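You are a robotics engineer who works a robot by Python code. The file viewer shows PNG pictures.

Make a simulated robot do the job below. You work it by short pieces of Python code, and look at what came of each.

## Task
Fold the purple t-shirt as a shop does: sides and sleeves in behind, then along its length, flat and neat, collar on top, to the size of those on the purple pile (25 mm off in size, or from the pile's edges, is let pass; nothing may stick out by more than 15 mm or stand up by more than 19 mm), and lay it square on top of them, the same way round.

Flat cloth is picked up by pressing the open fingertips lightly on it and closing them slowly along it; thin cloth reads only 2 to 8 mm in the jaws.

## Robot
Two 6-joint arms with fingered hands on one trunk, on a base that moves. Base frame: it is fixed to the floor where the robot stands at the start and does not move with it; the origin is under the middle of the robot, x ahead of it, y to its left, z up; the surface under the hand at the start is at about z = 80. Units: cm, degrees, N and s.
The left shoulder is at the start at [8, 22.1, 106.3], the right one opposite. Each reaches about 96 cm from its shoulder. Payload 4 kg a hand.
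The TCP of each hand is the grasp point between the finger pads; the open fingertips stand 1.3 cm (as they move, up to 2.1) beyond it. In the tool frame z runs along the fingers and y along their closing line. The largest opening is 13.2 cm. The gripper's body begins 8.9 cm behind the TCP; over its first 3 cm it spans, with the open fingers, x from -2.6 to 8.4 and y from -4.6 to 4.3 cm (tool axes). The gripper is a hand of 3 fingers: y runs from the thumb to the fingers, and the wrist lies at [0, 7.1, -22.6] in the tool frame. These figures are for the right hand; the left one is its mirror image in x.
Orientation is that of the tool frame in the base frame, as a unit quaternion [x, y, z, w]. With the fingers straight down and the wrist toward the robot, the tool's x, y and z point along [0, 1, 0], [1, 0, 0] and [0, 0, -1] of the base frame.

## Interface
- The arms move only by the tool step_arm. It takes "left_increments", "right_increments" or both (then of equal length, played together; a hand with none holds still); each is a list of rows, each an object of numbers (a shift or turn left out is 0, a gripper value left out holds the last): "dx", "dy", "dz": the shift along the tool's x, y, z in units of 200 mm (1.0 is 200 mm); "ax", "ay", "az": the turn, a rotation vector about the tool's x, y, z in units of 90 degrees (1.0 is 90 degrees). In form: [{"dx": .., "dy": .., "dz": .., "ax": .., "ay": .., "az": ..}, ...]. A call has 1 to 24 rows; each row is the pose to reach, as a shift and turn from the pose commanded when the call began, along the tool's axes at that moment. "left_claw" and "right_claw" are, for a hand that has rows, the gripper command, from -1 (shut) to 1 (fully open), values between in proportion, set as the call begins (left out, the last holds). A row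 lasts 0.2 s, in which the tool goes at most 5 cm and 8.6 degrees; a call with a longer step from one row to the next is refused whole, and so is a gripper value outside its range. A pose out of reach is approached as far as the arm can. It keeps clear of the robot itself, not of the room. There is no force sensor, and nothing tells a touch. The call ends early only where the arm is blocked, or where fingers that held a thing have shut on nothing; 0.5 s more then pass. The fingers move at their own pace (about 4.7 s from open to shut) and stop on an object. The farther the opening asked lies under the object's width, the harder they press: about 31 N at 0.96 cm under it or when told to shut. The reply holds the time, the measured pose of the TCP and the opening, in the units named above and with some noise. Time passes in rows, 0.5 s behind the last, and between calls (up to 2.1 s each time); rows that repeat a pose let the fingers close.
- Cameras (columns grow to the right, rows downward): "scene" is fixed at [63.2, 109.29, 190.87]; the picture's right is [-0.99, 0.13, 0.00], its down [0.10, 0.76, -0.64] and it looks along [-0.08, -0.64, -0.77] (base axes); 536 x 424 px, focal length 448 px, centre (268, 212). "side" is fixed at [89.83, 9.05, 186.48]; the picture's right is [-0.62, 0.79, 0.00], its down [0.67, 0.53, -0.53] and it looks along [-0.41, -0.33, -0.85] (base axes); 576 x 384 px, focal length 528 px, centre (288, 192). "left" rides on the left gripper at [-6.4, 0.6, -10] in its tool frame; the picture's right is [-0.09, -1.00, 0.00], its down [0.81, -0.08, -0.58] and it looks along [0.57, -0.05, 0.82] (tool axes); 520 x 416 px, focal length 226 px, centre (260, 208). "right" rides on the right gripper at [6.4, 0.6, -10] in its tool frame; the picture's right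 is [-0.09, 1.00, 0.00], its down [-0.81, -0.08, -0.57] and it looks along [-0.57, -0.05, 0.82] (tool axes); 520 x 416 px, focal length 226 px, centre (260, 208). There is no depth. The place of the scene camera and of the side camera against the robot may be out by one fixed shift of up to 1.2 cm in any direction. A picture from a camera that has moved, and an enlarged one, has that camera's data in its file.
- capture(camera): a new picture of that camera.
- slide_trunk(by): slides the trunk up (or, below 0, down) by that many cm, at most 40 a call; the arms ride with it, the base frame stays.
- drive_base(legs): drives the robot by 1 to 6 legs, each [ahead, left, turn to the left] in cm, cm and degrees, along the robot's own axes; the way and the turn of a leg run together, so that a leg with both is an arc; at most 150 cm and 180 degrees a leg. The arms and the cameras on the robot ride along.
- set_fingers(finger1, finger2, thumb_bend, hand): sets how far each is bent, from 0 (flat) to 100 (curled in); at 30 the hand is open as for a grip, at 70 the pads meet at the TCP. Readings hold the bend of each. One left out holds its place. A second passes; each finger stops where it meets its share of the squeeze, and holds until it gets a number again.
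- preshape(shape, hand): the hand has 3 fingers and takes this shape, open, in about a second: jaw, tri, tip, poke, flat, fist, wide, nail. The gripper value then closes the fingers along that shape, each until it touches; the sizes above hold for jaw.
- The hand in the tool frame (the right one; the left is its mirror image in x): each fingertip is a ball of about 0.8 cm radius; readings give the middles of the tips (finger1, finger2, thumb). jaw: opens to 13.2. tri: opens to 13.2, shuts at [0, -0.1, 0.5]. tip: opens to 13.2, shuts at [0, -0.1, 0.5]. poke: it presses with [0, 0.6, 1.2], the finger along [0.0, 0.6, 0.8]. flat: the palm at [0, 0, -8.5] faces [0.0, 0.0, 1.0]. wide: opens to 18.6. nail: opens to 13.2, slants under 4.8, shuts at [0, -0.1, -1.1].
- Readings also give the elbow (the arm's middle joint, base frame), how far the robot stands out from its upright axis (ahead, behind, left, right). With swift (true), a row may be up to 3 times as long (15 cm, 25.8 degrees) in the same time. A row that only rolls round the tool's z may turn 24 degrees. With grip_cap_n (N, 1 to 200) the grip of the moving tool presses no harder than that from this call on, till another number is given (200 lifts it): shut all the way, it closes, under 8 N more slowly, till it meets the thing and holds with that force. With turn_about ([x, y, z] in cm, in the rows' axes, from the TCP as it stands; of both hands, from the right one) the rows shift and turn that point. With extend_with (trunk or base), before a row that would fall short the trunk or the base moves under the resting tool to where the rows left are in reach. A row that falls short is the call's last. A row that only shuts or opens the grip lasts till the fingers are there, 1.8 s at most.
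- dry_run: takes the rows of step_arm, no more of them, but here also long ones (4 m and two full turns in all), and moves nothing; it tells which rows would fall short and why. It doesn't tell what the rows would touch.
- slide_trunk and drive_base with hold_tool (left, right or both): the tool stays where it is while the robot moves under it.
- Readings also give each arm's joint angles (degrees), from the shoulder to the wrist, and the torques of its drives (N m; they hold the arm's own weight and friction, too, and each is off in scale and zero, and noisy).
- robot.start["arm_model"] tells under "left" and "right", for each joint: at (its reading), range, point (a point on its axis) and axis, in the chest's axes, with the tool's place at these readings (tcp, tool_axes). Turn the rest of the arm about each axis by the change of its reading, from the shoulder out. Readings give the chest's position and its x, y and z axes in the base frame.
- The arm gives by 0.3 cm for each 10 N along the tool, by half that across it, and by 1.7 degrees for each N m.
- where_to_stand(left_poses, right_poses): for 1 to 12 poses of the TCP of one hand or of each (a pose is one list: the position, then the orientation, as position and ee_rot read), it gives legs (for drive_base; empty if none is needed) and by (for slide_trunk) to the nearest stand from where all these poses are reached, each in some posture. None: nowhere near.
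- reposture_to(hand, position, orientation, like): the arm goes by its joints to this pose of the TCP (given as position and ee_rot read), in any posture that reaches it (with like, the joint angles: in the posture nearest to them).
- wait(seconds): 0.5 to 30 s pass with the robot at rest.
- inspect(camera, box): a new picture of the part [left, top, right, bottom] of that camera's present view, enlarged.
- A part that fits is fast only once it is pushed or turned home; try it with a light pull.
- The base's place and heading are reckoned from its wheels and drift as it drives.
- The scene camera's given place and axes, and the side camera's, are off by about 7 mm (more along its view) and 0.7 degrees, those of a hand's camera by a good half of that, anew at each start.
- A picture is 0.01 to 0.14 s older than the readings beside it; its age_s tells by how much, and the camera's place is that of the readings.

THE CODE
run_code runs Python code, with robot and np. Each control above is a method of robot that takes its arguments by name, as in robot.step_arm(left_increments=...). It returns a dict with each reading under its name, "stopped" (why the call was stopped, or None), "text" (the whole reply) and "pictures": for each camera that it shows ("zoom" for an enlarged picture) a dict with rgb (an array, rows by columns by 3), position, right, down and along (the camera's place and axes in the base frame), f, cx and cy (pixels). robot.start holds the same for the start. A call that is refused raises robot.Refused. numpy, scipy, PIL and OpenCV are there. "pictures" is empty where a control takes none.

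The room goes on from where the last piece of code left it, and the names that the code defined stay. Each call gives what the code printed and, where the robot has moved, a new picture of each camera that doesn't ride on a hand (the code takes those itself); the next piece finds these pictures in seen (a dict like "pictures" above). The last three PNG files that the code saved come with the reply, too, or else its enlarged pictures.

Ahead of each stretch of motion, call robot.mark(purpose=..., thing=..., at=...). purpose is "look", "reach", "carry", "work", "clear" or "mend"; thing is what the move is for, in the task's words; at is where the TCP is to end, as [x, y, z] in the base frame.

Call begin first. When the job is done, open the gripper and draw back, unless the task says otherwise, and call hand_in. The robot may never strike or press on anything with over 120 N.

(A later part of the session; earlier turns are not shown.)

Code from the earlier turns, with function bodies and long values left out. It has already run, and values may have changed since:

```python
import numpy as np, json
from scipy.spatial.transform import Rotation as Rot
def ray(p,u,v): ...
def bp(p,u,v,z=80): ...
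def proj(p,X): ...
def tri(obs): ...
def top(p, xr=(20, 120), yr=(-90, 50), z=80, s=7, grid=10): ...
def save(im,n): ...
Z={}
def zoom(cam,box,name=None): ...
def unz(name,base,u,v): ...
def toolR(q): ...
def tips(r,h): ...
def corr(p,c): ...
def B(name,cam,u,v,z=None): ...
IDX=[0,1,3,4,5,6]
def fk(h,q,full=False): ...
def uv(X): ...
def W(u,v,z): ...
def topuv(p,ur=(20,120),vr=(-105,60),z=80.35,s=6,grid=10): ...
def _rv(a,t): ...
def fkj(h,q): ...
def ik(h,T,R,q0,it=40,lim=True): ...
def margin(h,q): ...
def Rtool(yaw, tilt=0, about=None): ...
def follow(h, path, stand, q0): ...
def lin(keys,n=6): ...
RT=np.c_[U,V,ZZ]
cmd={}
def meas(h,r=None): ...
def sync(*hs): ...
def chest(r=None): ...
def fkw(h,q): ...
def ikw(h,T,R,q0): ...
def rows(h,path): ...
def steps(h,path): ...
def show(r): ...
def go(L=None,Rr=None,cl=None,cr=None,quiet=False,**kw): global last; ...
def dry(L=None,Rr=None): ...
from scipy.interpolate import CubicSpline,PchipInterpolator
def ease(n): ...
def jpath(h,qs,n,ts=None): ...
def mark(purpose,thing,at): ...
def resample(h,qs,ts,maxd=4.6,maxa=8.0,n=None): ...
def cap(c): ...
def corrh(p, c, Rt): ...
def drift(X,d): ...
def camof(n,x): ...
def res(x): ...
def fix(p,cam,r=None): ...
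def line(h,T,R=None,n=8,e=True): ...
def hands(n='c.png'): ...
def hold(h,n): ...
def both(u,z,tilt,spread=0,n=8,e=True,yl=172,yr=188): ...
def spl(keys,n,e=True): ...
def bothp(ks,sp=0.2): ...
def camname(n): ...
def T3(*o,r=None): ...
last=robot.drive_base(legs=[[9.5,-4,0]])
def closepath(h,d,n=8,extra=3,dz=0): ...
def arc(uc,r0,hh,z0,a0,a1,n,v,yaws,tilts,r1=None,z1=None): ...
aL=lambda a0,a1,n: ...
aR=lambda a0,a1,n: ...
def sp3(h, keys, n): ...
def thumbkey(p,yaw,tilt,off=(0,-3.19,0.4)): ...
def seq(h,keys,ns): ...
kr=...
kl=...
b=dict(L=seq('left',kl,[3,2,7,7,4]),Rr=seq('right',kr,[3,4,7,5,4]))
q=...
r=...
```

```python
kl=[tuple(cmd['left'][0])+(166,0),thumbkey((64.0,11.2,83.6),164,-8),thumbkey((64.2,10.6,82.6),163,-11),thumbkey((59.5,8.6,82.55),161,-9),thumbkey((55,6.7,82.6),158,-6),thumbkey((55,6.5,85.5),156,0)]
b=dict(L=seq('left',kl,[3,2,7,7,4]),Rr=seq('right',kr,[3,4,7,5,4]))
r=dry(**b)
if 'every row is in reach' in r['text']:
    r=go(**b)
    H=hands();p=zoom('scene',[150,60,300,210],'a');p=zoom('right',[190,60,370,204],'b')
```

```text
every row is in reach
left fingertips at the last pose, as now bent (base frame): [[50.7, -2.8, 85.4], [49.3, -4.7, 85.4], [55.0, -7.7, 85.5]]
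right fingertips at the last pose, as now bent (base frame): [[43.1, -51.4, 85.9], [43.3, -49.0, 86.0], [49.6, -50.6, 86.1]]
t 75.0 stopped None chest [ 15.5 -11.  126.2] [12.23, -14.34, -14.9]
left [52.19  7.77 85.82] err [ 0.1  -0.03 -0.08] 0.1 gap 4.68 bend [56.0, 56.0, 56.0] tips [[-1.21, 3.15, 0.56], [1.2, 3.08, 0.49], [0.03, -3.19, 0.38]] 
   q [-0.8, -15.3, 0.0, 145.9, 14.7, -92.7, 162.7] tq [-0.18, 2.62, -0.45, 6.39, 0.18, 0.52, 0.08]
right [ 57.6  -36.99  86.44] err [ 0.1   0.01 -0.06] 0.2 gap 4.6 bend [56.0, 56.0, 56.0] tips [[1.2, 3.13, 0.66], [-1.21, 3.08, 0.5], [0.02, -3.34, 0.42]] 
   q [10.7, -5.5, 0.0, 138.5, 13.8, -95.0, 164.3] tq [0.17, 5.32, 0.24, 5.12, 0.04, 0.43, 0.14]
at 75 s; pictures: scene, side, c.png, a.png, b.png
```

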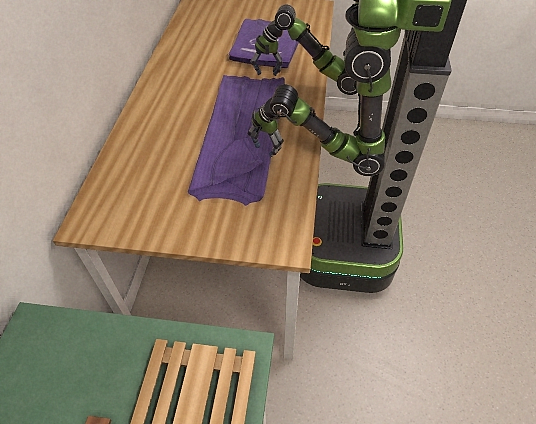

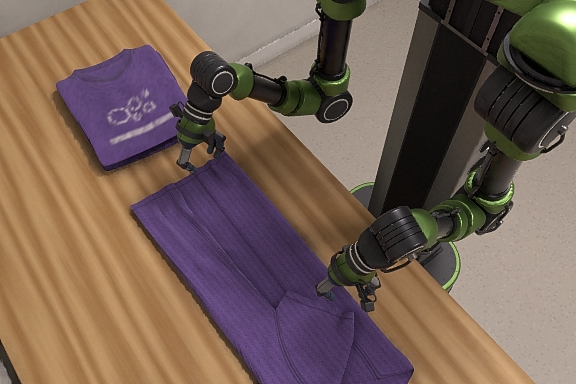

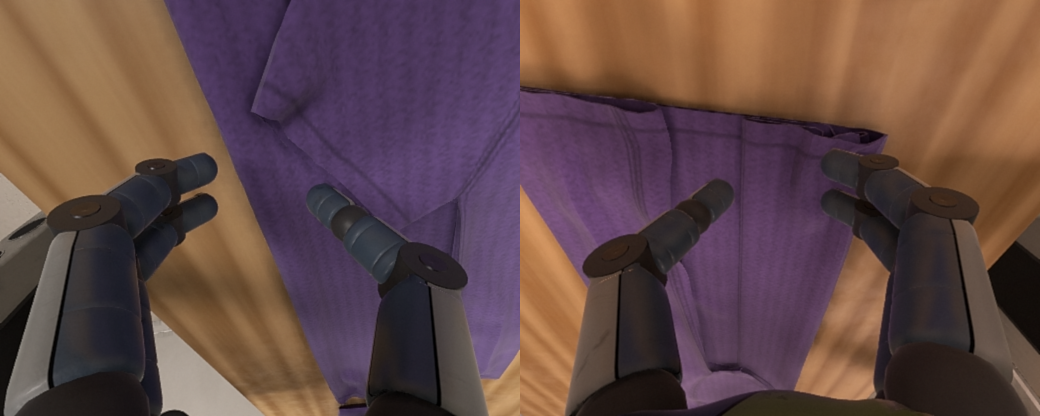

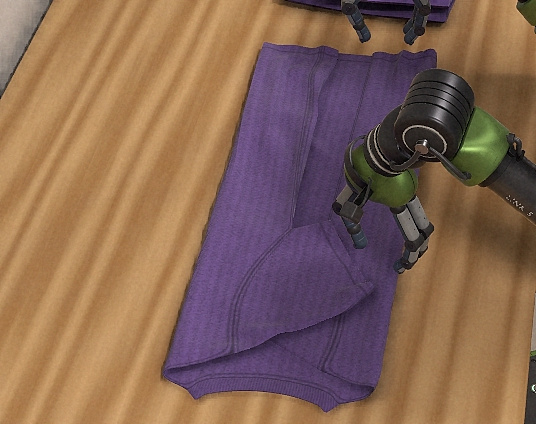

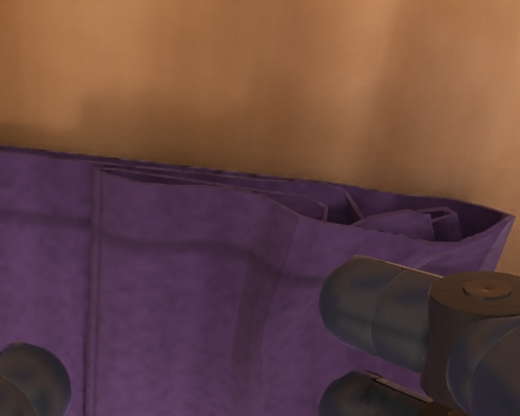

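```python
R3=last
Z['r_p']=Z['b'];Z['sc_all']=Z['a']
p=zoom('side',[120,130,270,230],'sd_p');p=zoom('scene',[210,55,300,126],'sc_p')
pz=zoom('side',[110,130,440,384])
save(np.vstack([topuv(fix(Z['sc_all'],'scene'),ur=(45,85),vr=(-50,40),z=81.2,s=11,grid=5),topuv(fix(pz,'side'),ur=(45,85),vr=(-50,40),z=81.2,s=11,grid=5)]),'b.png')
```

```text
at 75 s; pictures: sd_p.png, sc_p.png, b.png
```

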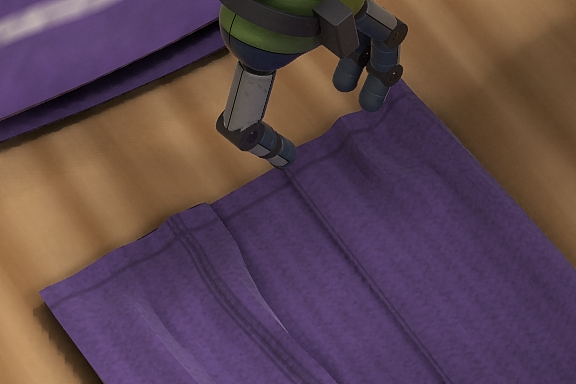

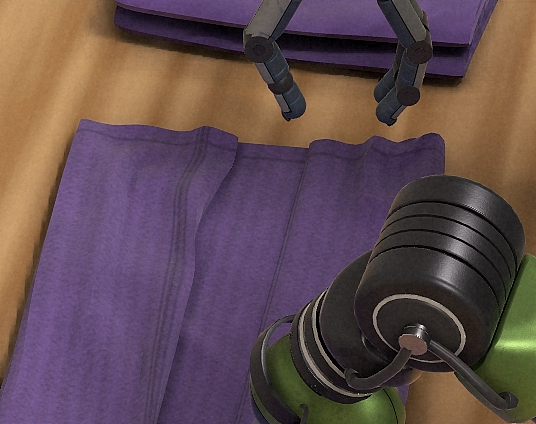

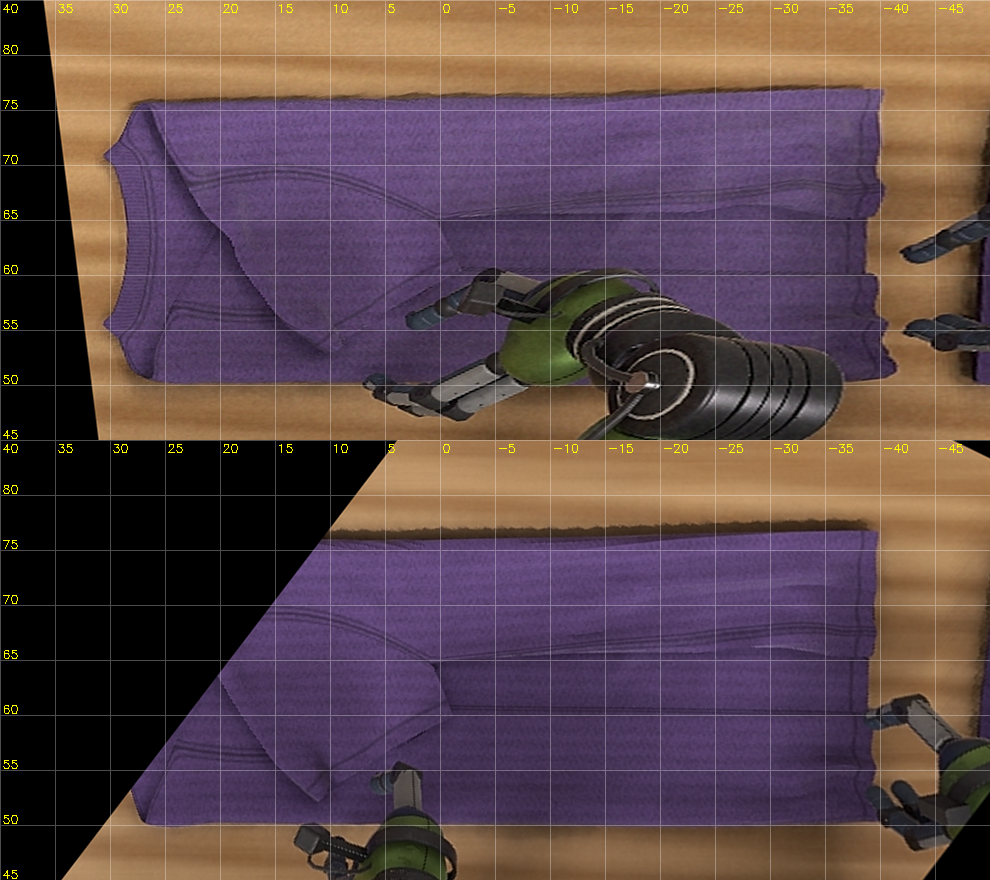

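```python
def RV(yaw,tilt): return Rtool(yaw,tilt,about=(0,-1,0))   # tilt>0: fingers point toward -v
def caps(h,q,stand=None):
    if stand is None: T,R,pts=fkw(h,q)
    else:
        Rb=Rot.from_euler('z',stand[3],degrees=True).as_matrix();o=np.array(stand[:3]);T,R,pts,_=fkj(h,q);T=o+Rb@T;R=Rb@R;pts=pts@Rb.T+o
    sx=1 if h=='right' else -1
    return [(pts[1],pts[3],5.5),(pts[3],pts[5],5),(pts[5],pts[5],6.5),(pts[5],T+R@[0,0,-11],4.7),(T+R@[0,0,-11],T+R@[sx*6.6,0.6,-10.5],2),(T+R@[0,4,-9],T+R@[0,5,-3],2.4),(T+R@[0,-4,-9],T+R@[0,-5,-3],1.4)]
def clear(A,B_):
    t=np.linspace(0,1,12)[:,None];m=1e9
    for a0,a1,ra in A:
        for b0,b1,rb in B_:
            m=min(m,np.linalg.norm((a0*(1-t)+a1*t)[:,None]-(b0*(1-t)+b1*t)[None],axis=2).min()-ra-rb)
    return m
def check(L,Rr,ql=None,qr=None,stand=None,every=1):
    ql=ql if ql is not None else last['left_joint angles'];qr=qr if qr is not None else last['right_joint angles']
    for i,(a,b_) in enumerate(zip(L,Rr)):
        if stand is None:
            ql,el,pl_=ikw('left',a[0],a[1],ql);qr,er,pr_=ikw('right',b_[0],b_[1],qr)
        else:
            (ql,el,pl_),=follow('left',[a],stand,ql);(qr,er,pr_),=follow('right',[b_],stand,qr)
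        if i%every==0 or i==len(L)-1 or el>0.1 or er>0.1:
            print(np.round(a[0],1),ql[IDX].round(),round(el,1),qr[IDX].round(),round(er,1),'clr',round(clear(caps('left',ql,stand),caps('right',qr,stand)),1),'elb',pl_[3].round(),pr_[3].round())
    return ql,qr
ks=[(-35.6,81.8,0),(-34,95,0),(-33,108,0),(-28,108,8),(-18,97,15),(-9,86,22),(-8,84.5,22),(-3,84,-5)]
L_=[(np.array([72.5,k[0],k[1]]),RV(90,k[2])) for k in ks];R_=[(np.array([54.5,k[0],k[1]]),RV(270,k[2])) for k in ks]
qa,qb=check(L_,R_,[-35,45,0,50,40,-80,60],[15,0,0,130,40,-110,90])
```

```text
[ 72.5 -35.6  81.8] [-39.  44.  56.  31. -75. 127.] 0.0 [  17.   -2.  126.   49. -115.  102.] 7.2 clr 2.5 elb [ 46.  -7. 102.] [ 25. -34.  89.]
[ 72.5 -34.   95. ] [-37.  48.  71.  31. -92. 136.] 0.0 [  16.   14.  137.   72. -115.  135.] 16.1 clr 1.6 elb [ 47.  -8. 104.] [ 36. -37.  91.]
[ 72.5 -33.  108. ] [ -37.   59.   75.   32. -104.  143.] 0.0 [  15.   37.  138.   99. -115.  172.] 17.4 clr 0.6 elb [ 50.  -9. 110.] [ 48. -40.  99.]
[ 72.5 -28.  108. ] [ -30.   52.   87.   42. -105.  144.] 0.0 [   1.   41.  140.   90. -115.  172.] 22.6 clr 2.4 elb [ 51.  -5. 106.] [ 51. -34. 100.]
[ 72.5 -18.   97. ] [ -18.   33.   98.   52. -101.  134.] 0.0 [ -23.   21.  136.   38. -115.  146.] 16.7 clr -0.9 elb [46.  4. 97.] [ 39. -26.  93.]
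[72.5 -9.  86. ] [ -6.  21.  95.  62. -97. 116.] 0.0 [ -40.   13.  117.   16. -115.  138.] 1.6 clr 2.7 elb [40.  9. 93.] [ 32. -25.  91.]
[72.5 -8.  84.5] [ -5.  20.  93.  63. -97. 113.] 0.0 [ -41.   12.  115.   15. -114.  139.] 0.0 clr 2.9 elb [40. 10. 92.] [ 32. -25.  90.]
[72.5 -3.  84. ] [ -10.   24.   96.   37. -109.  116.] 0.0 [-34.   6. 119.  36. -95. 137.] 0.0 clr 0.6 elb [41.  8. 93.] [ 29. -29.  89.]
at 75 s; pictures: none, as the robot has not moved
```

```python
def evalstand(st,L,Rr,ql=[-10,40,0,60,40,-80,110],qr=[0,10,0,110,40,-100,110]):
    a=follow('left',[L[0]]+L,st,ql)[1:];b_=follow('right',[Rr[0]]+Rr,st,qr)[1:]
    e=max(max(x[1] for x in a),max(x[1] for x in b_))
    if e>0.3:return None
    mg=min(min(margin('left',x[0]) for x in a),min(margin('right',x[0]) for x in b_))
    cl=min(clear(caps('left',x[0],st),caps('right',y[0],st)) for x,y in zip(a,b_))
    ez=min(x[2][3][2] for x in a)
    return round(mg,1),round(cl,1),round(ez),round(min(x[2][3][2] for x in b_))
ks=[(-35.6,81.8,0),(-33,108,0),(-18,97,15),(-8,84.5,20),(-3,84,-5)]
L_=[(np.array([72.5,k[0],k[1]]),RV(90,k[2])) for k in ks];R_=[(np.array([54.5,k[0],k[1]]),RV(270,k[2])) for k in ks]
out=[]
for hd in(0,-20,-35,-50):
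  for u0 in(8,15.5,21):
    for v0 in(-11,-3,5):
      for zc in(126,136,146):
        r_=evalstand((u0,v0,zc,hd),L_,R_)
        if r_:print(hd,u0,v0,zc,r_)
```

```text
at 75 s; pictures: none, as the robot has not moved
```

```python
def reach1(h,T,R,st,seeds):
    best=None
    for q0_ in seeds:
        (q,e,pts),=follow(h,[(T,R)],st,q0_)
        if e<0.2 and(best is None or margin(h,q)>best[0]):best=(margin(h,q),q)
    return best
seedsP=[[0,30,0,80,40,-90,110],[0,30,0,80,-40,-90,-110],[0,30,0,80,0,-90,0]]
for st in[(15.5,-11,126,0),(15.5,-5,136,-30),(15.5,-5,146,-30),(8,-11,136,0)]:
    print(st)
    for h,u_ in(('left',72.5),('right',54.5)):
        for yaw in(90,270):
            row=[]
            for v_,z_,tl in[(-35.6,81.8,0),(-33,108,0),(-33,108,25),(-33,108,-25),(-18,97,15),(-18,97,30),(-8,84.5,20),(-3,84,-5)]:
                b_=reach1(h,(u_,v_,z_),RV(yaw,tl),st,seedsP);row.append(None if b_ is None else int(b_[0]))
            print('  ',h,yaw,row)
```

```text
(15.5, -11, 126, 0)
   left 90 [39, 10, 25, 5, 14, 22, 17, 6]
   left 270 [None, None, None, None, None, None, None, None]
   right 90 [None, None, None, None, None, None, None, None]
   right 270 [None, None, None, None, None, None, 1, 20]
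(15.5, -5, 136, -30)
   left 90 [41, 11, 28, 0, 20, 27, 22, 15]
   left 270 [None, None, None, None, None, None, None, None]
   right 90 [14, None, None, None, None, None, None, None]
   right 270 [2, None, None, None, None, None, 16, 27]
(15.5, -5, 146, -30)
   left 90 [42, 23, 39, 12, 30, 34, 31, 28]
   left 270 [None, None, None, None, None, None, 13, 5]
   right 90 [27, None, 0, None, None, None, 3, 9]
   right 270 [15, None, None, None, 8, 6, 32, 40]
(8, -11, 136, 0)
   left 90 [None, 27, 35, None, 25, 29, 28, 23]
   left 270 [None, None, 0, None, None, 0, 12, 9]
   right 90 [8, None, None, None, None, None, None, None]
   right 270 [4, None, None, None, None, None, 18, 32]
at 75 s; pictures: none, as the robot has not moved
```

```python
def RVF(yaw,tv,tf): return Rot.from_rotvec(np.array([0,-1.,0])*np.radians(tf)).as_matrix()@RV(yaw,tv)   # tf>0: fingers lean toward +u
print(RVF(270,0,20)[:,2])
def need(h,T,yaw,tv,st,mg=4):
    for tf in(0,5,10,15,20,25,30,40):
        b_=reach1(h,T,RVF(yaw,tv,tf),st,seedsP[:1])
        if b_ and b_[0]>=mg:return tf,b_[1]
    return None,None
keys=[(-35.6,81.8,0),(-33,106,0),(-22,99,10),(-8,84.5,20),(-3,84,-5),(-40,82,0),(-35,119,0)]
for st in[(15.5,-11,126,0),(15.5,-11,134,0),(15.5,-22,138,0),(12,-22,134,0),(15.5,-15,140,-20),(15.5,-22,144,-20),(12,-20,140,-20),(12,-20,144,-35),(15.5,-15,148,-35)]:
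    a=[need('left',(72.5,k[0],k[1]),90,k[2],st) for k in keys];b_=[need('right',(54.5,k[0],k[1]),270,k[2],st) for k in keys]
    print(st,[x[0] for x in a],[x[0] for x in b_],[None if x[0] is None or y[0] is None else round(clear(caps('left',x[1],st),caps('right',y[1],st)),1) for x,y in zip(a,b_)])
```

```text
[ 0.34202014  0.         -0.93969262]
(15.5, -11, 126, 0) [0, 0, 0, 0, 0, 0, 0] [25, None, None, 5, 0, 30, None] [np.float64(9.8), None, None, np.float64(2.9), np.float64(0.6), np.float64(10.9), None]
(15.5, -11, 134, 0) [0, 0, 0, 0, 0, 5, 0] [10, None, None, 0, 0, 20, None] [np.float64(6.6), None, None, np.float64(3.7), np.float64(2.7), np.float64(7.7), None]
(15.5, -22, 138, 0) [0, 0, 0, 0, 0, 0, 10] [0, None, 10, 0, 0, 0, None] [np.float64(4.7), None, np.float64(3.7), np.float64(0.1), np.float64(0.6), np.float64(4.7), None]
(12, -22, 134, 0) [0, 0, 0, 0, 0, 0, 10] [0, None, 15, 0, 0, 0, None] [np.float64(4.7), None, np.float64(3.4), np.float64(0.0), np.float64(-0.0), np.float64(4.7), None]
(15.5, -15, 140, -20) [0, 0, 0, 0, 0, 0, 15] [0, 25, 5, 0, 0, 0, None] [np.float64(4.7), np.float64(8.5), np.float64(5.1), np.float64(0.9), np.float64(1.5), np.float64(4.7), None]
(15.5, -22, 144, -20) [0, 0, 0, 0, 0, 0, 15] [0, 10, 0, 0, 0, 0, None] [np.float64(4.7), np.float64(6.0), np.float64(2.7), np.float64(-2.6), np.float64(0.0), np.float64(4.7), None]
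(12, -20, 140, -20) [0, 0, 0, 0, 0, 0, 20] [0, 20, 0, 0, 0, 0, None] [np.float64(4.7), np.float64(6.3), np.float64(2.9), np.float64(-0.8), np.float64(0.1), np.float64(4.7), None]
(12, -20, 144, -35) [0, 0, 0, 0, 0, 0, 20] [0, 10, 0, 0, 0, 0, 40] [np.float64(4.7), np.float64(5.1), np.float64(1.8), np.float64(-3.8), np.float64(-1.1), np.float64(4.7), np.float64(2.7)]
(15.5, -15, 148, -35) [0, 0, 0, 0, 0, 0, 5] [0, 10, 0, 0, 0, 0, 40] [np.float64(4.7), np.float64(6.6), np.float64(4.7), np.float64(-2.0), np.float64(1.3), np.float64(4.7), np.float64(6.8)]
at 75 s; pictures: none, as the robot has not moved
```

```python
keys=[(-35.6,81.8,0),(-34.5,104,0),(-19,97,10),(-1,84.5,15),(5,84,0),(-27,82,0)]
def need2(k,st):
    a=need('left',(72.7,k[0],k[1]),90,k[2],st)
    if a[0] is None:return None
    for tf in(0,5,10,15,20,25,30):
        b_=reach1('right',(54.3,k[0],k[1]),RVF(270,k[2],tf),st,seedsP[:1])
        if b_ and b_[0]>=3:
            c=clear(caps('left',a[1],st),caps('right',b_[1],st))
            if c>2:return (a[0],tf)
for st in[(15.5,-11,144,-25),(15.5,-11,146,-20),(15.5,-15,146,-15),(15.5,-15,146,-25),(19,-11,148,-20),(19,-15,148,-10),(19,-15,148,-20),(22,-15,150,0),(22,-15,150,-15)]:
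    print(st,[need2(k,st) for k in keys])
```

```text
(15.5, -11, 144, -25) [(0, 0), (0, 20), (0, 0), None, None, (0, 0)]
(15.5, -11, 146, -20) [(0, 0), (0, 20), (0, 0), None, None, (0, 0)]
(15.5, -15, 146, -15) [(0, 0), (0, 15), (0, 0), None, None, (0, 0)]
(15.5, -15, 146, -25) [(0, 0), (0, 15), (0, 0), None, None, (0, 0)]
(19, -11, 148, -20) [(0, 0), (0, 15), (0, 0), None, None, (0, 0)]
(19, -15, 148, -10) [(0, 0), (0, 10), (0, 0), None, None, (0, 0)]
(19, -15, 148, -20) [(0, 0), (0, 10), (0, 0), None, None, (0, 0)]
(22, -15, 150, 0) [(0, 0), (0, 10), (0, 0), None, (0, 30), (0, 0)]
(22, -15, 150, -15) [(0, 0), (0, 10), (0, 0), None, None, (0, 0)]
at 75 s; pictures: none, as the robot has not moved
```

```python
def need3(k,st):
    a=reach1('left',(72.7,k[0],k[1]),RVF(90,k[2],0),st,seedsP[:1])
    if a is None:return 'L'
    best=None
    for tf in(0,5,10,15,20,25,30):
        b_=reach1('right',(54.3,k[0],k[1]),RVF(270,k[3],tf),st,seedsP[:1])
        if b_ and b_[0]>=3:
            return (tf,float(round(clear(caps('left',a[1],st),caps('right',b_[1],st)),1)),int(a[1][3]))
keys=[(-35.6,81.8,0,0),(-38,104,0,0),(-22,97,10,0),(-4,84.5,15,0),(2,84,0,0),(-31,82,0,0)]
for st in[(15.5,-11,146,-20),(19,-11,148,-10),(19,-11,148,-20),(22,-11,148,0),(22,-11,150,-10),(22,-7,148,-10),(22,-7,148,-20),(24,-11,150,0),(24,-15,152,0)]:
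    print(st,[need3(k,st) for k in keys])
```

```text
(15.5, -11, 146, -20) [(0, 5.1, 44), (25, 10.2, 79), (0, 5.4, 95), (0, 5.6, 81), (0, 1.8, 85), (0, 5.1, 55)]
(19, -11, 148, -10) [(0, 5.1, 25), (25, 10.2, 72), (0, 5.4, 90), (0, 5.6, 77), (0, 3.0, 81), (0, 5.1, 44)]
(19, -11, 148, -20) [(0, 5.1, 48), (20, 9.1, 83), (0, 5.4, 98), (0, 5.6, 83), (0, 1.9, 87), (0, 5.1, 59)]
(22, -11, 148, 0) ['L', None, (0, 5.4, 87), (0, 5.6, 75), (0, 3.7, 80), (0, 5.1, 36)]
(22, -11, 150, -10) [(0, 5.1, 30), (25, 10.2, 76), (0, 5.4, 93), (0, 5.6, 78), (0, 3.2, 83), (0, 5.1, 47)]
(22, -7, 148, -10) [(0, 5.1, 12), None, (0, 5.4, 92), (0, 5.6, 82), (0, 4.7, 86), (0, 5.1, 43)]
(22, -7, 148, -20) [(0, 5.1, 45), (30, 11.3, 81), (0, 5.4, 100), (0, 5.6, 88), (0, 3.8, 92), (0, 5.1, 58)]
(24, -11, 150, 0) ['L', None, (0, 5.4, 88), (0, 5.6, 75), (0, 3.9, 80), (0, 5.1, 36)]
(24, -15, 152, 0) [(0, 5.1, 12), (15, 8.1, 75), (0, 5.4, 89), (0, 5.6, 70), (0, 2.5, 75), (0, 5.1, 40)]
at 75 s; pictures: none, as the robot has not moved
```

```python
mark('reach','purple t-shirt, hem corners',(54.3,-35.7,82))
last=robot.slide_trunk(by=21);sync()
last=robot.drive_base(legs=[[1.8,-1.7,-20]]);sync();show(last)
def cur(h):
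    R=cmd[h][1];return np.degrees(np.arctan2(R[1,1],R[0,1]))%360
RL2=RV(90,0);RR2=RV(270,0)
b=dict(L=line('left',(72.6,-35.6,88),RL2,16),Rr=line('right',(54.4,-35.7,88),RR2,16))
print(steps('left',b['L']),steps('right',b['Rr']))
check(b['L'],b['Rr'],every=3)
r=dry(**b)
```

```text
t 79.8 stopped None chest [ 17.  -13.  147.2] [13.25, -16.75, -35.2]
left [ 57.95  -8.13 106.82] err [0. 0. 0.] 0.0 gap 4.68 bend [56.0, 56.0, 56.0] tips [[-1.21, 3.15, 0.56], [1.2, 3.08, 0.49], [0.03, -3.19, 0.38]] 
   q [-0.9, -15.3, 0.0, 145.9, 14.6, -92.8, 162.8] tq [-0.06, 3.93, -0.16, 5.77, 0.09, 0.44, 0.03]
right [ 47.41 -51.99 107.44] err [0. 0. 0.] 0.0 gap 4.6 bend [56.0, 56.0, 56.0] tips [[1.2, 3.13, 0.66], [-1.21, 3.08, 0.5], [0.02, -3.34, 0.42]] 
   q [10.8, -5.6, 0.0, 138.5, 13.9, -95.0, 164.3] tq [-0.61, 4.83, -0.22, 4.23, 0.01, 0.44, 0.16]
(np.float64(2.833158101210497), np.float64(3.5562353541063385)) (np.float64(2.0491450471592203), np.float64(7.752298486088252))
[ 58.5  -9.1 106.1] [ -2. -14. 143.  15. -92. 162.] 0.0 [ 10.  -6. 137.  16. -94. 162.] 0.0 clr 33.2 elb [ 27.   7. 110.] [ 16. -36. 110.]
[ 60.9 -13.7 103. ] [ -7. -10. 133.  16. -87. 159.] 0.0 [  8.  -8. 133.  24. -92. 149.] 0.0 clr 27.6 elb [ 30.   6. 110.] [ 15. -36. 110.]
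[ 64.1 -19.7  98.9] [-12.  -3. 119.  20. -81. 152.] 0.0 [  4.  -8. 125.  32. -92. 132.] 0.0 clr 18.9 elb [ 34.   4. 110.] [ 15. -36. 110.]
[ 67.5 -26.1  94.5] [-15.   6. 101.  24. -76. 142.] 0.0 [ -2.  -6. 115.  38. -95. 114.] 0.0 clr 11.8 elb [ 38.   0. 110.] [ 16. -36. 110.]
[ 70.6 -31.8  90.6] [-18.  15.  83.  29. -70. 131.] 0.0 [ -7.  -3. 105.  41. -99.  98.] 0.0 clr 7.0 elb [ 43.  -3. 112.] [ 18. -37. 110.]
[ 72.6 -35.6  88. ] [-19.  23.  66.  33. -66. 122.] 0.0 [ -11.    0.   97.   40. -102.   88.] 0.0 clr 4.9 elb [ 46.  -7. 114.] [ 20. -37. 110.]
every row is in reach
left fingertips at the last pose, as now bent (base frame): [[63.2, -50.1, 87.5], [60.8, -49.6, 87.5], [60.4, -56.0, 87.6]]
right fingertips at the last pose, as now bent (base frame): [[43.9, -51.6, 87.4], [41.6, -51.0, 87.5], [44.4, -45.1, 87.6]]
at 80 s; pictures: scene, side
```

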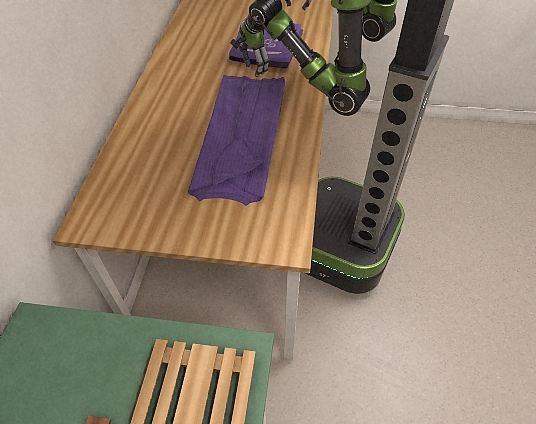

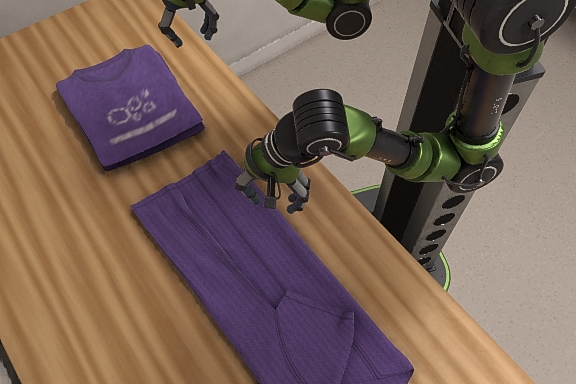

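```python
r=go(**b,cl=-0.36,cr=-0.36)
H=hands()
save(np.hstack([topuv(fix(H['left'],'left'),ur=(45,85),vr=(-55,-15),z=81,s=12,grid=5),topuv(fix(H['right'],'right'),ur=(40,80),vr=(-55,-15),z=81,s=12,grid=5)]),'a.png')
```

```text
t 83.5 stopped None chest [ 17.2 -13.2 147.2] [13.25, -16.76, -35.2]
left [ 72.59 -35.7   88.03] err [-0.01 -0.1   0.03] 0.3 gap 4.11 bend [57.0, 57.0, 57.0] tips [[-1.19, 2.86, 0.43], [1.18, 2.86, 0.54], [0.02, -3.06, 0.4]] 
   q [-19.3, 23.0, 0.0, 67.7, 32.5, -66.4, 122.8] tq [-0.26, 16.9, 0.11, 6.93, 0.51, 0.45, 0.07]
right [ 54.43 -35.75  87.99] err [ 0.03 -0.05 -0.01] 0.3 gap 4.19 bend [57.0, 57.0, 57.0] tips [[1.22, 2.9, 0.47], [-1.2, 2.85, 0.49], [0.04, -3.0, 0.31]] 
   q [-11.2, -0.3, 0.0, 98.3, 40.2, -101.9, 88.1] tq [0.63, 7.24, 0.14, 5.53, 0.43, -0.15, 0.12]
at 84 s; pictures: scene, side, c.png, a.png
```

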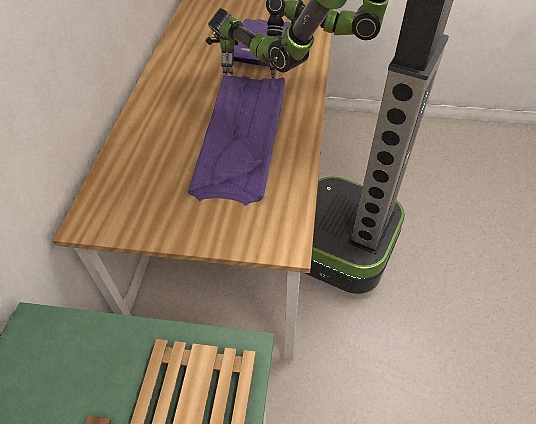

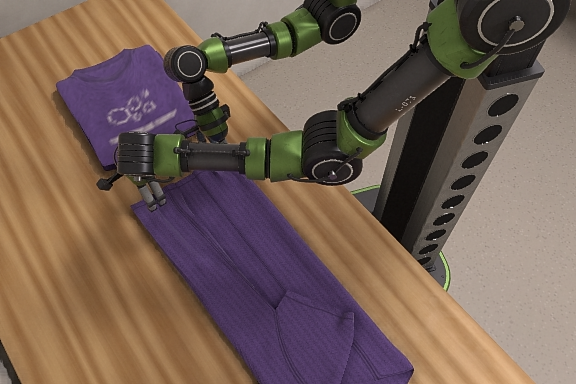

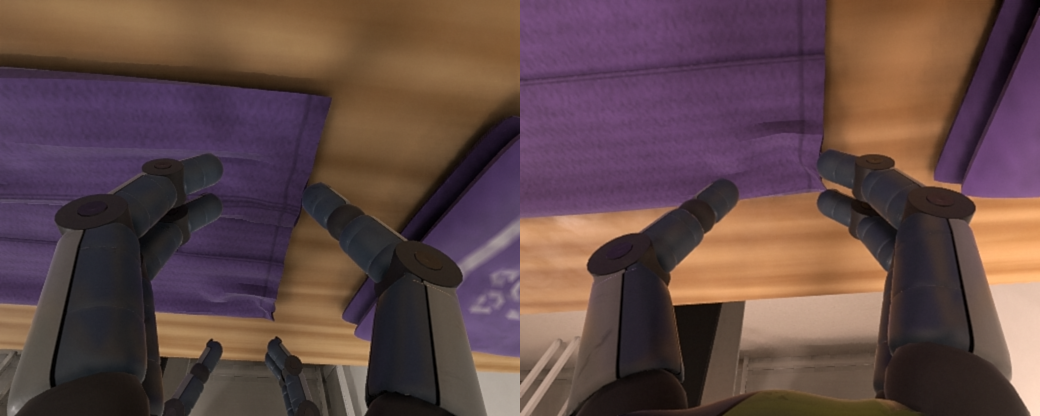

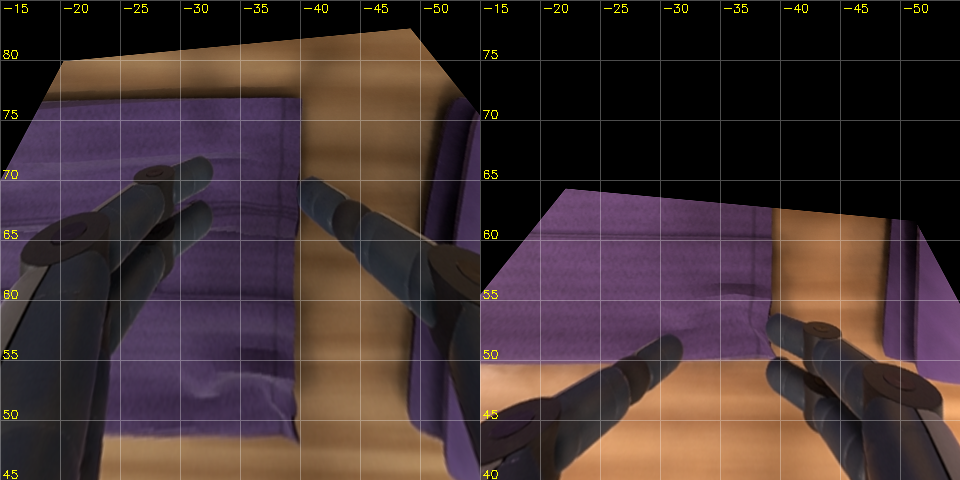

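```python
r=go(L=line('left',(71.6,-35.55,81.65),RL2,6),Rr=line('right',(54.5,-35.3,81.75),RR2,6))
H=hands()
```

```text
t 85.2 stopped None chest [ 17.1 -13.1 147.2] [13.25, -16.76, -35.2]
left [ 71.71 -35.66  81.88] err [ 0.11 -0.11  0.23] 0.2 gap 4.13 bend [57.0, 57.0, 57.0] tips [[-1.19, 2.86, 0.43], [1.18, 2.86, 0.54], [0.02, -3.06, 0.4]] 
   q [-19.8, 24.1, 0.0, 55.3, 35.8, -56.6, 116.1] tq [-0.53, 15.22, -0.12, 4.25, 0.41, 0.13, 0.06]
right [ 54.45 -35.36  81.9 ] err [-0.05 -0.06  0.15] 0.4 gap 4.19 bend [57.0, 57.0, 57.0] tips [[1.22, 2.9, 0.47], [-1.2, 2.85, 0.49], [0.04, -3.0, 0.31]] 
   q [-11.7, 0.4, 0.0, 87.3, 39.3, -93.5, 81.9] tq [-0.1, 6.77, 0.23, 3.6, 0.32, -0.06, 0.2]
at 85 s; pictures: scene, side, c.png
```

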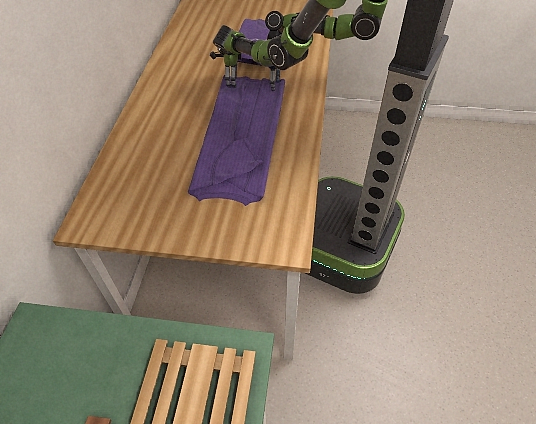

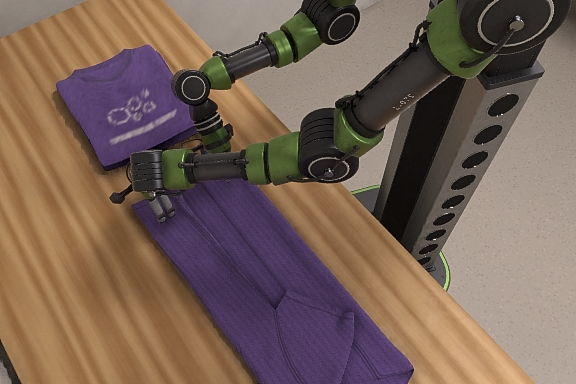

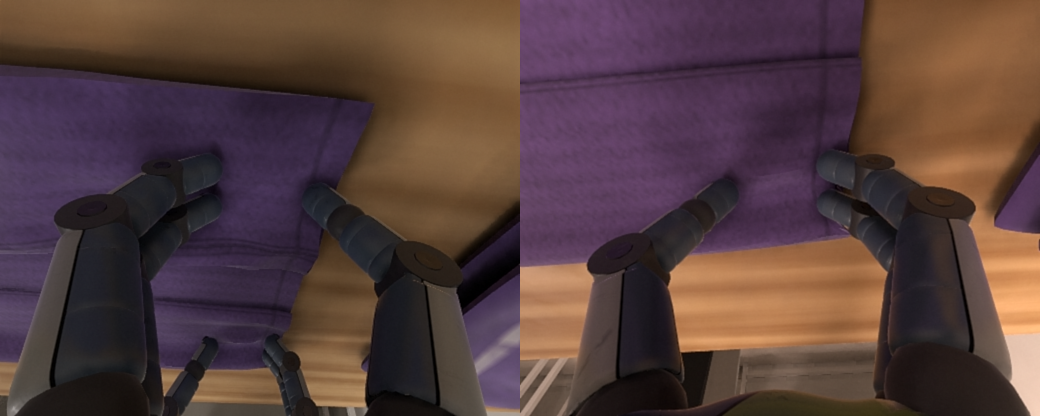

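```python
r=go(L=closepath('left',1.7,7,4),Rr=closepath('right',-1.7,7,4),cl=-1,cr=-1)
H=hands();p=zoom('left',[170,70,370,230],'a');p=zoom('right',[170,90,370,250],'b')
```

```text
t 87.9 stopped None chest [ 17.1 -13.1 147.2] [13.25, -16.76, -35.2]
left [ 71.67 -34.03  81.89] err [ 0.07 -0.18  0.24] 0.2 gap 0.13 bend [72.0, 72.0, 67.0] tips [[-1.23, 0.31, 0.49], [1.16, 0.33, 0.47], [0.0, -1.27, 0.28]] 
   q [-18.4, 21.9, 0.0, 58.8, 35.9, -58.4, 115.6] tq [0.51, 13.99, -0.09, 5.13, 0.09, 0.25, -0.08]
right [ 54.52 -33.64  81.93] err [ 0.02 -0.04  0.18] 0.4 gap 0.08 bend [71.0, 70.0, 69.0] tips [[1.15, 0.56, 0.5], [-1.2, 0.83, 0.61], [-0.04, -0.88, 0.28]] 
   q [-14.3, 0.1, 0.0, 87.6, 39.6, -91.9, 83.9] tq [0.16, 5.21, -0.15, 4.07, 0.26, -0.23, 0.18]
at 89 s; pictures: scene, side, c.png, a.png, b.png
```

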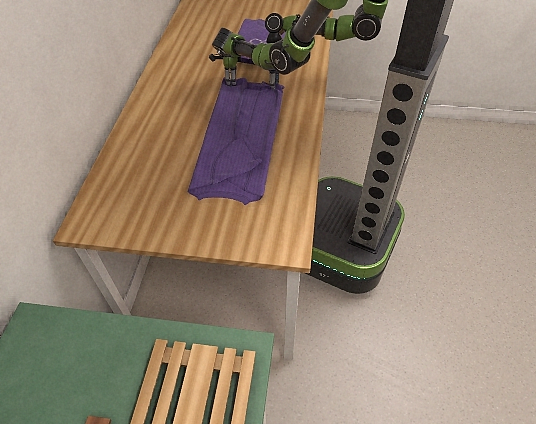

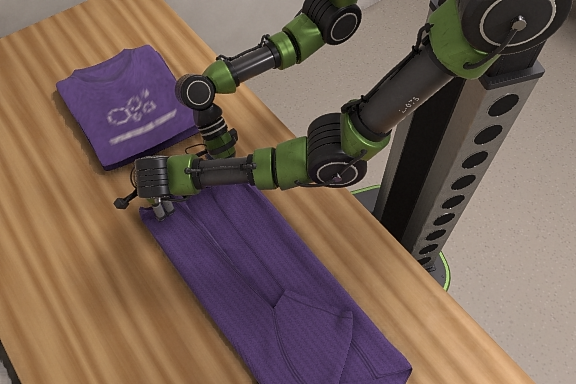

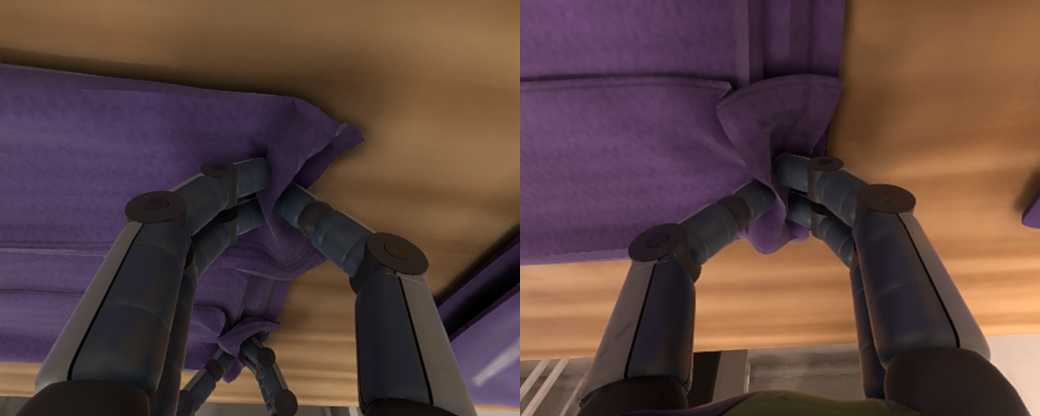

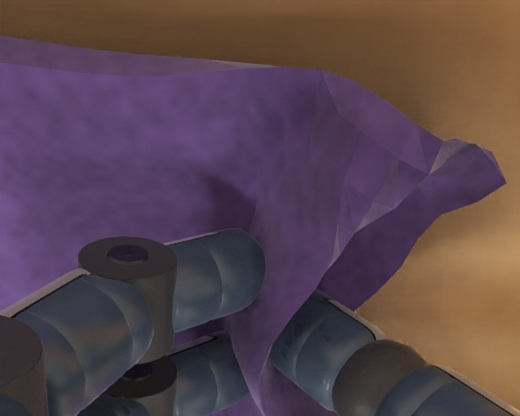

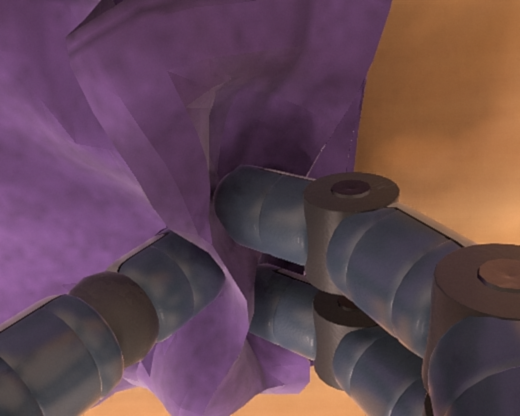

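```python
mark('work','purple t-shirt: fold it along its length',(54.5,-2,84.5))
def pair(k,uL=71.6,uR=54.5):
    # k: (v,z,tvL,tvR,tfR)
    return (np.array([uL,k[0]-0.2,k[1]]),RVF(90,k[2],0)),(np.array([uR,k[0]+0.2,k[1]]),RVF(270,k[3],k[4]))
def pairs(keys,n,**kw):
    ps=[pair(k,**kw) for k in spl(keys,n)];return dict(L=[p_[0] for p_ in ps],Rr=[p_[1] for p_ in ps])
b=pairs([(-33.75,81.7,0,0,0),(-34.3,93,0,0,3)],9)
r=dry(**b)
if 'every row is in reach' in r['text']:
    r=go(**b);H=hands();p=zoom('scene',[190,20,320,150],'a');p=zoom('side',[100,100,280,260],'b')
```

```text
every row is in reach
left fingertips at the last pose, as now bent (base frame): [[61.8, -51.5, 92.5], [59.4, -51.0, 92.5], [60.2, -52.8, 92.7]]
right fingertips at the last pose, as now bent (base frame): [[45.1, -47.7, 92.6], [42.7, -47.3, 92.4], [44.3, -46.0, 92.7]]
t 91.5 stopped None chest [ 17.2 -13.1 147.2] [13.25, -16.76, -35.2]
left [ 71.56 -34.57  93.01] err [-0.04 -0.07  0.01] 0.2 gap 0.13 bend [72.0, 72.0, 67.0] tips [[-1.23, 0.31, 0.49], [1.16, 0.33, 0.47], [-0.05, -1.22, 0.35]] 
   q [-19.0, 20.3, 0.0, 80.0, 30.9, -74.6, 127.9] tq [0.43, 17.18, 0.24, 6.73, 0.33, 0.45, 0.11]
right [ 54.47 -34.18  92.99] err [-0.03 -0.08 -0.01] 0.4 gap 0.08 bend [71.0, 70.0, 69.0] tips [[1.15, 0.56, 0.5], [-1.15, 0.65, 0.63], [-0.04, -0.88, 0.28]] 
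   q [-13.1, -1.2, 0.0, 107.5, 41.9, -105.1, 93.2] tq [0.29, 7.25, -0.02, 5.98, 0.4, -0.33, 0.19]
at 92 s; pictures: scene, side, c.png, a.png, b.png
```

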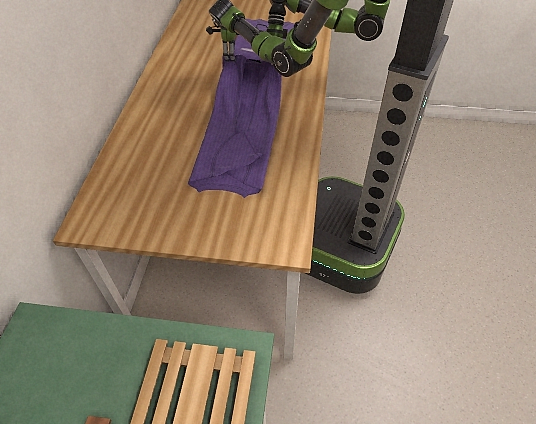

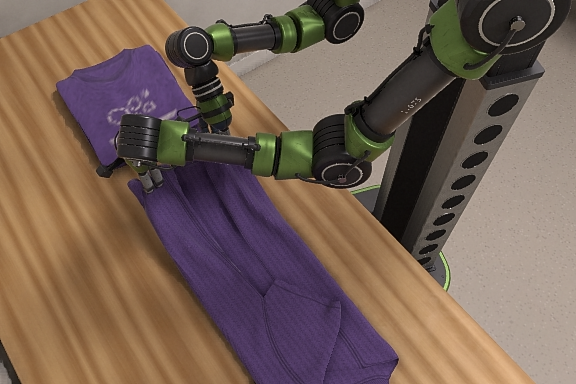

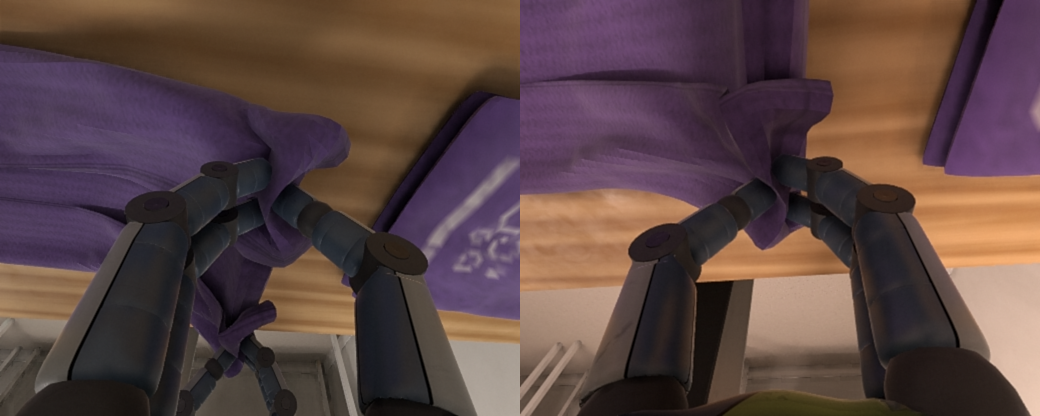

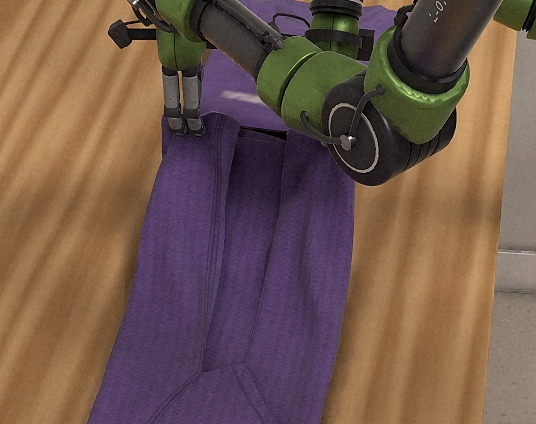

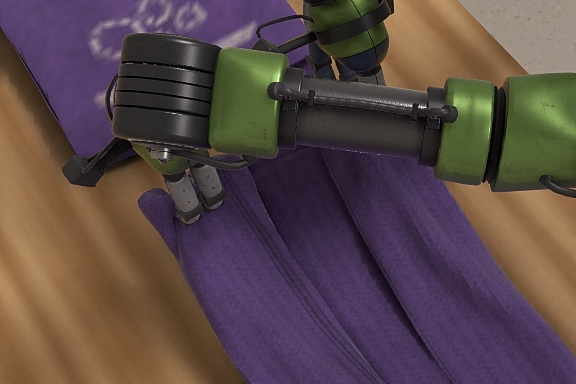

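```python
p=zoom('right',[120,0,420,260],'r_q');p=zoom('left',[150,200,350,400],'l_q');p=zoom('scene',[215,40,295,110],'sc_q')
```

```text
at 92 s; pictures: r_q.png, l_q.png, sc_q.png
```

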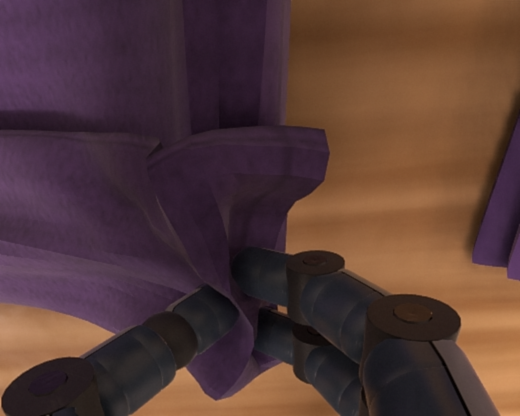

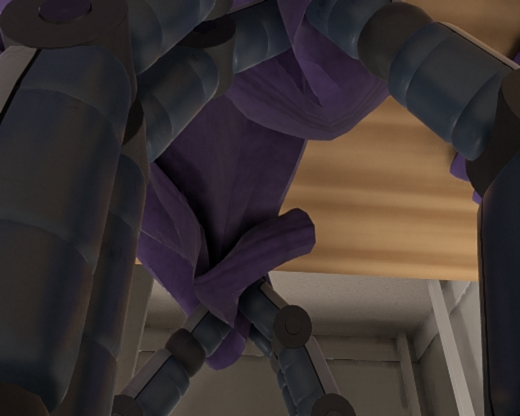

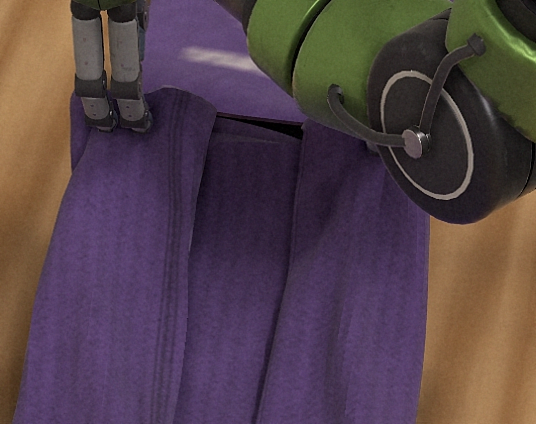

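```python
def rayplane(n1,a,n2,b0,b1):
    o,d=ray(fix(Z[n1],camname(n1)),*a);p2=fix(Z[n2],camname(n2));o2,d0=ray(p2,*b0);_,d1=ray(p2,*b1);nn=np.cross(d0,d1)
    return (RT.T@(o+d*((o2-o)@nn)/(d@nn))).round(1)
for a in[(220,117),(260,126),(298,138)]:
    print(rayplane('sc_q',a,'r_q',(290,0),(289,120)),rayplane('sc_q',a,'l_q',(305,140),(277,210)))
print('flap',T3(('r_q',327,135),('l_q',305,213)))
save(topuv(fix(seen['scene'],'scene'),ur=(45,85),vr=(-50,40),z=81.2,s=11,grid=5),'b.png')
```

```text
[ 65.6 -36.2  92. ] [ 65.5 -36.   92.1]
[ 62.9 -36.2  91.5] [ 62.8 -35.7  91.8]
[ 60.4 -36.2  90.8] [ 60.3 -35.6  91.2]
flap (array([ 59.26, -37.01,  90.98]), array([0.25, 0.25]))
at 92 s; pictures: b.png
```

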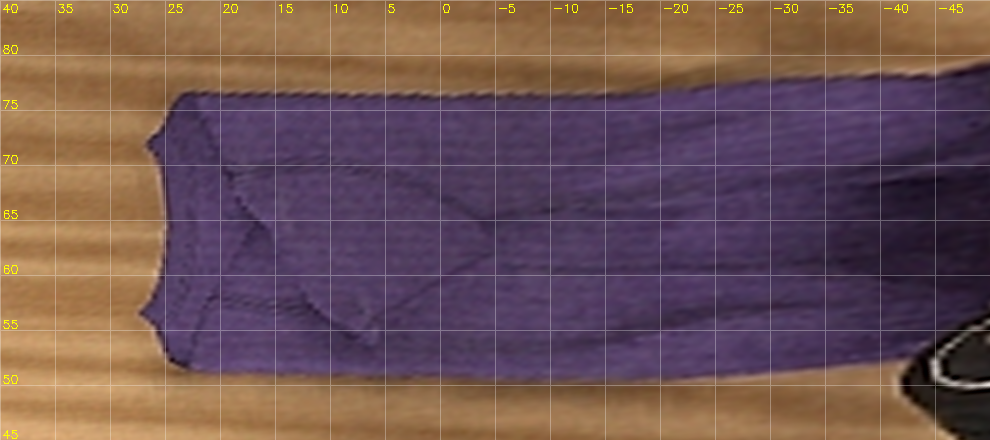

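```python
b=pairs([(-34.3,93,0,0,3),(-36,105,0,0,22)],9)
r=dry(**b)
if 'every row is in reach' in r['text']:
    r=go(**b);p=zoom('scene',[160,20,330,210],'a')
    save(topuv(fix(Z['a'],'scene'),ur=(45,85),vr=(-50,40),z=81,s=11,grid=5),'b.png')
```

```text
every row is in reach
left fingertips at the last pose, as now bent (base frame): [[61.3, -53.1, 104.5], [59.0, -52.6, 104.5], [59.7, -54.4, 104.7]]
right fingertips at the last pose, as now bent (base frame): [[44.7, -49.4, 105.0], [42.6, -48.9, 104.0], [44.0, -47.6, 104.8]]
t 94.0 stopped None chest [ 17.1 -13.1 147.2] [13.25, -16.76, -35.2]
left [ 71.6  -36.31 105.02] err [-0.   -0.11  0.02] 0.2 gap 0.13 bend [72.0, 72.0, 67.0] tips [[-1.23, 0.31, 0.49], [1.16, 0.33, 0.47], [-0.05, -1.22, 0.35]] 
   q [-20.5, 26.2, 0.0, 91.5, 29.0, -89.0, 137.9] tq [-0.45, 18.48, -0.21, 6.62, 0.27, 0.47, 0.01]
right [ 54.5  -35.85 104.98] err [ 0.   -0.05 -0.02] 0.4 gap 0.05 bend [71.0, 70.0, 69.0] tips [[1.15, 0.56, 0.5], [-1.15, 0.65, 0.63], [-0.04, -0.88, 0.28]] 
   q [-8.1, -6.1, 0.0, 131.1, 46.3, -107.0, 90.9] tq [0.77, 4.16, 0.16, 5.23, 0.48, 0.4, -0.06]
at 94 s; pictures: scene, side, a.png, b.png
```

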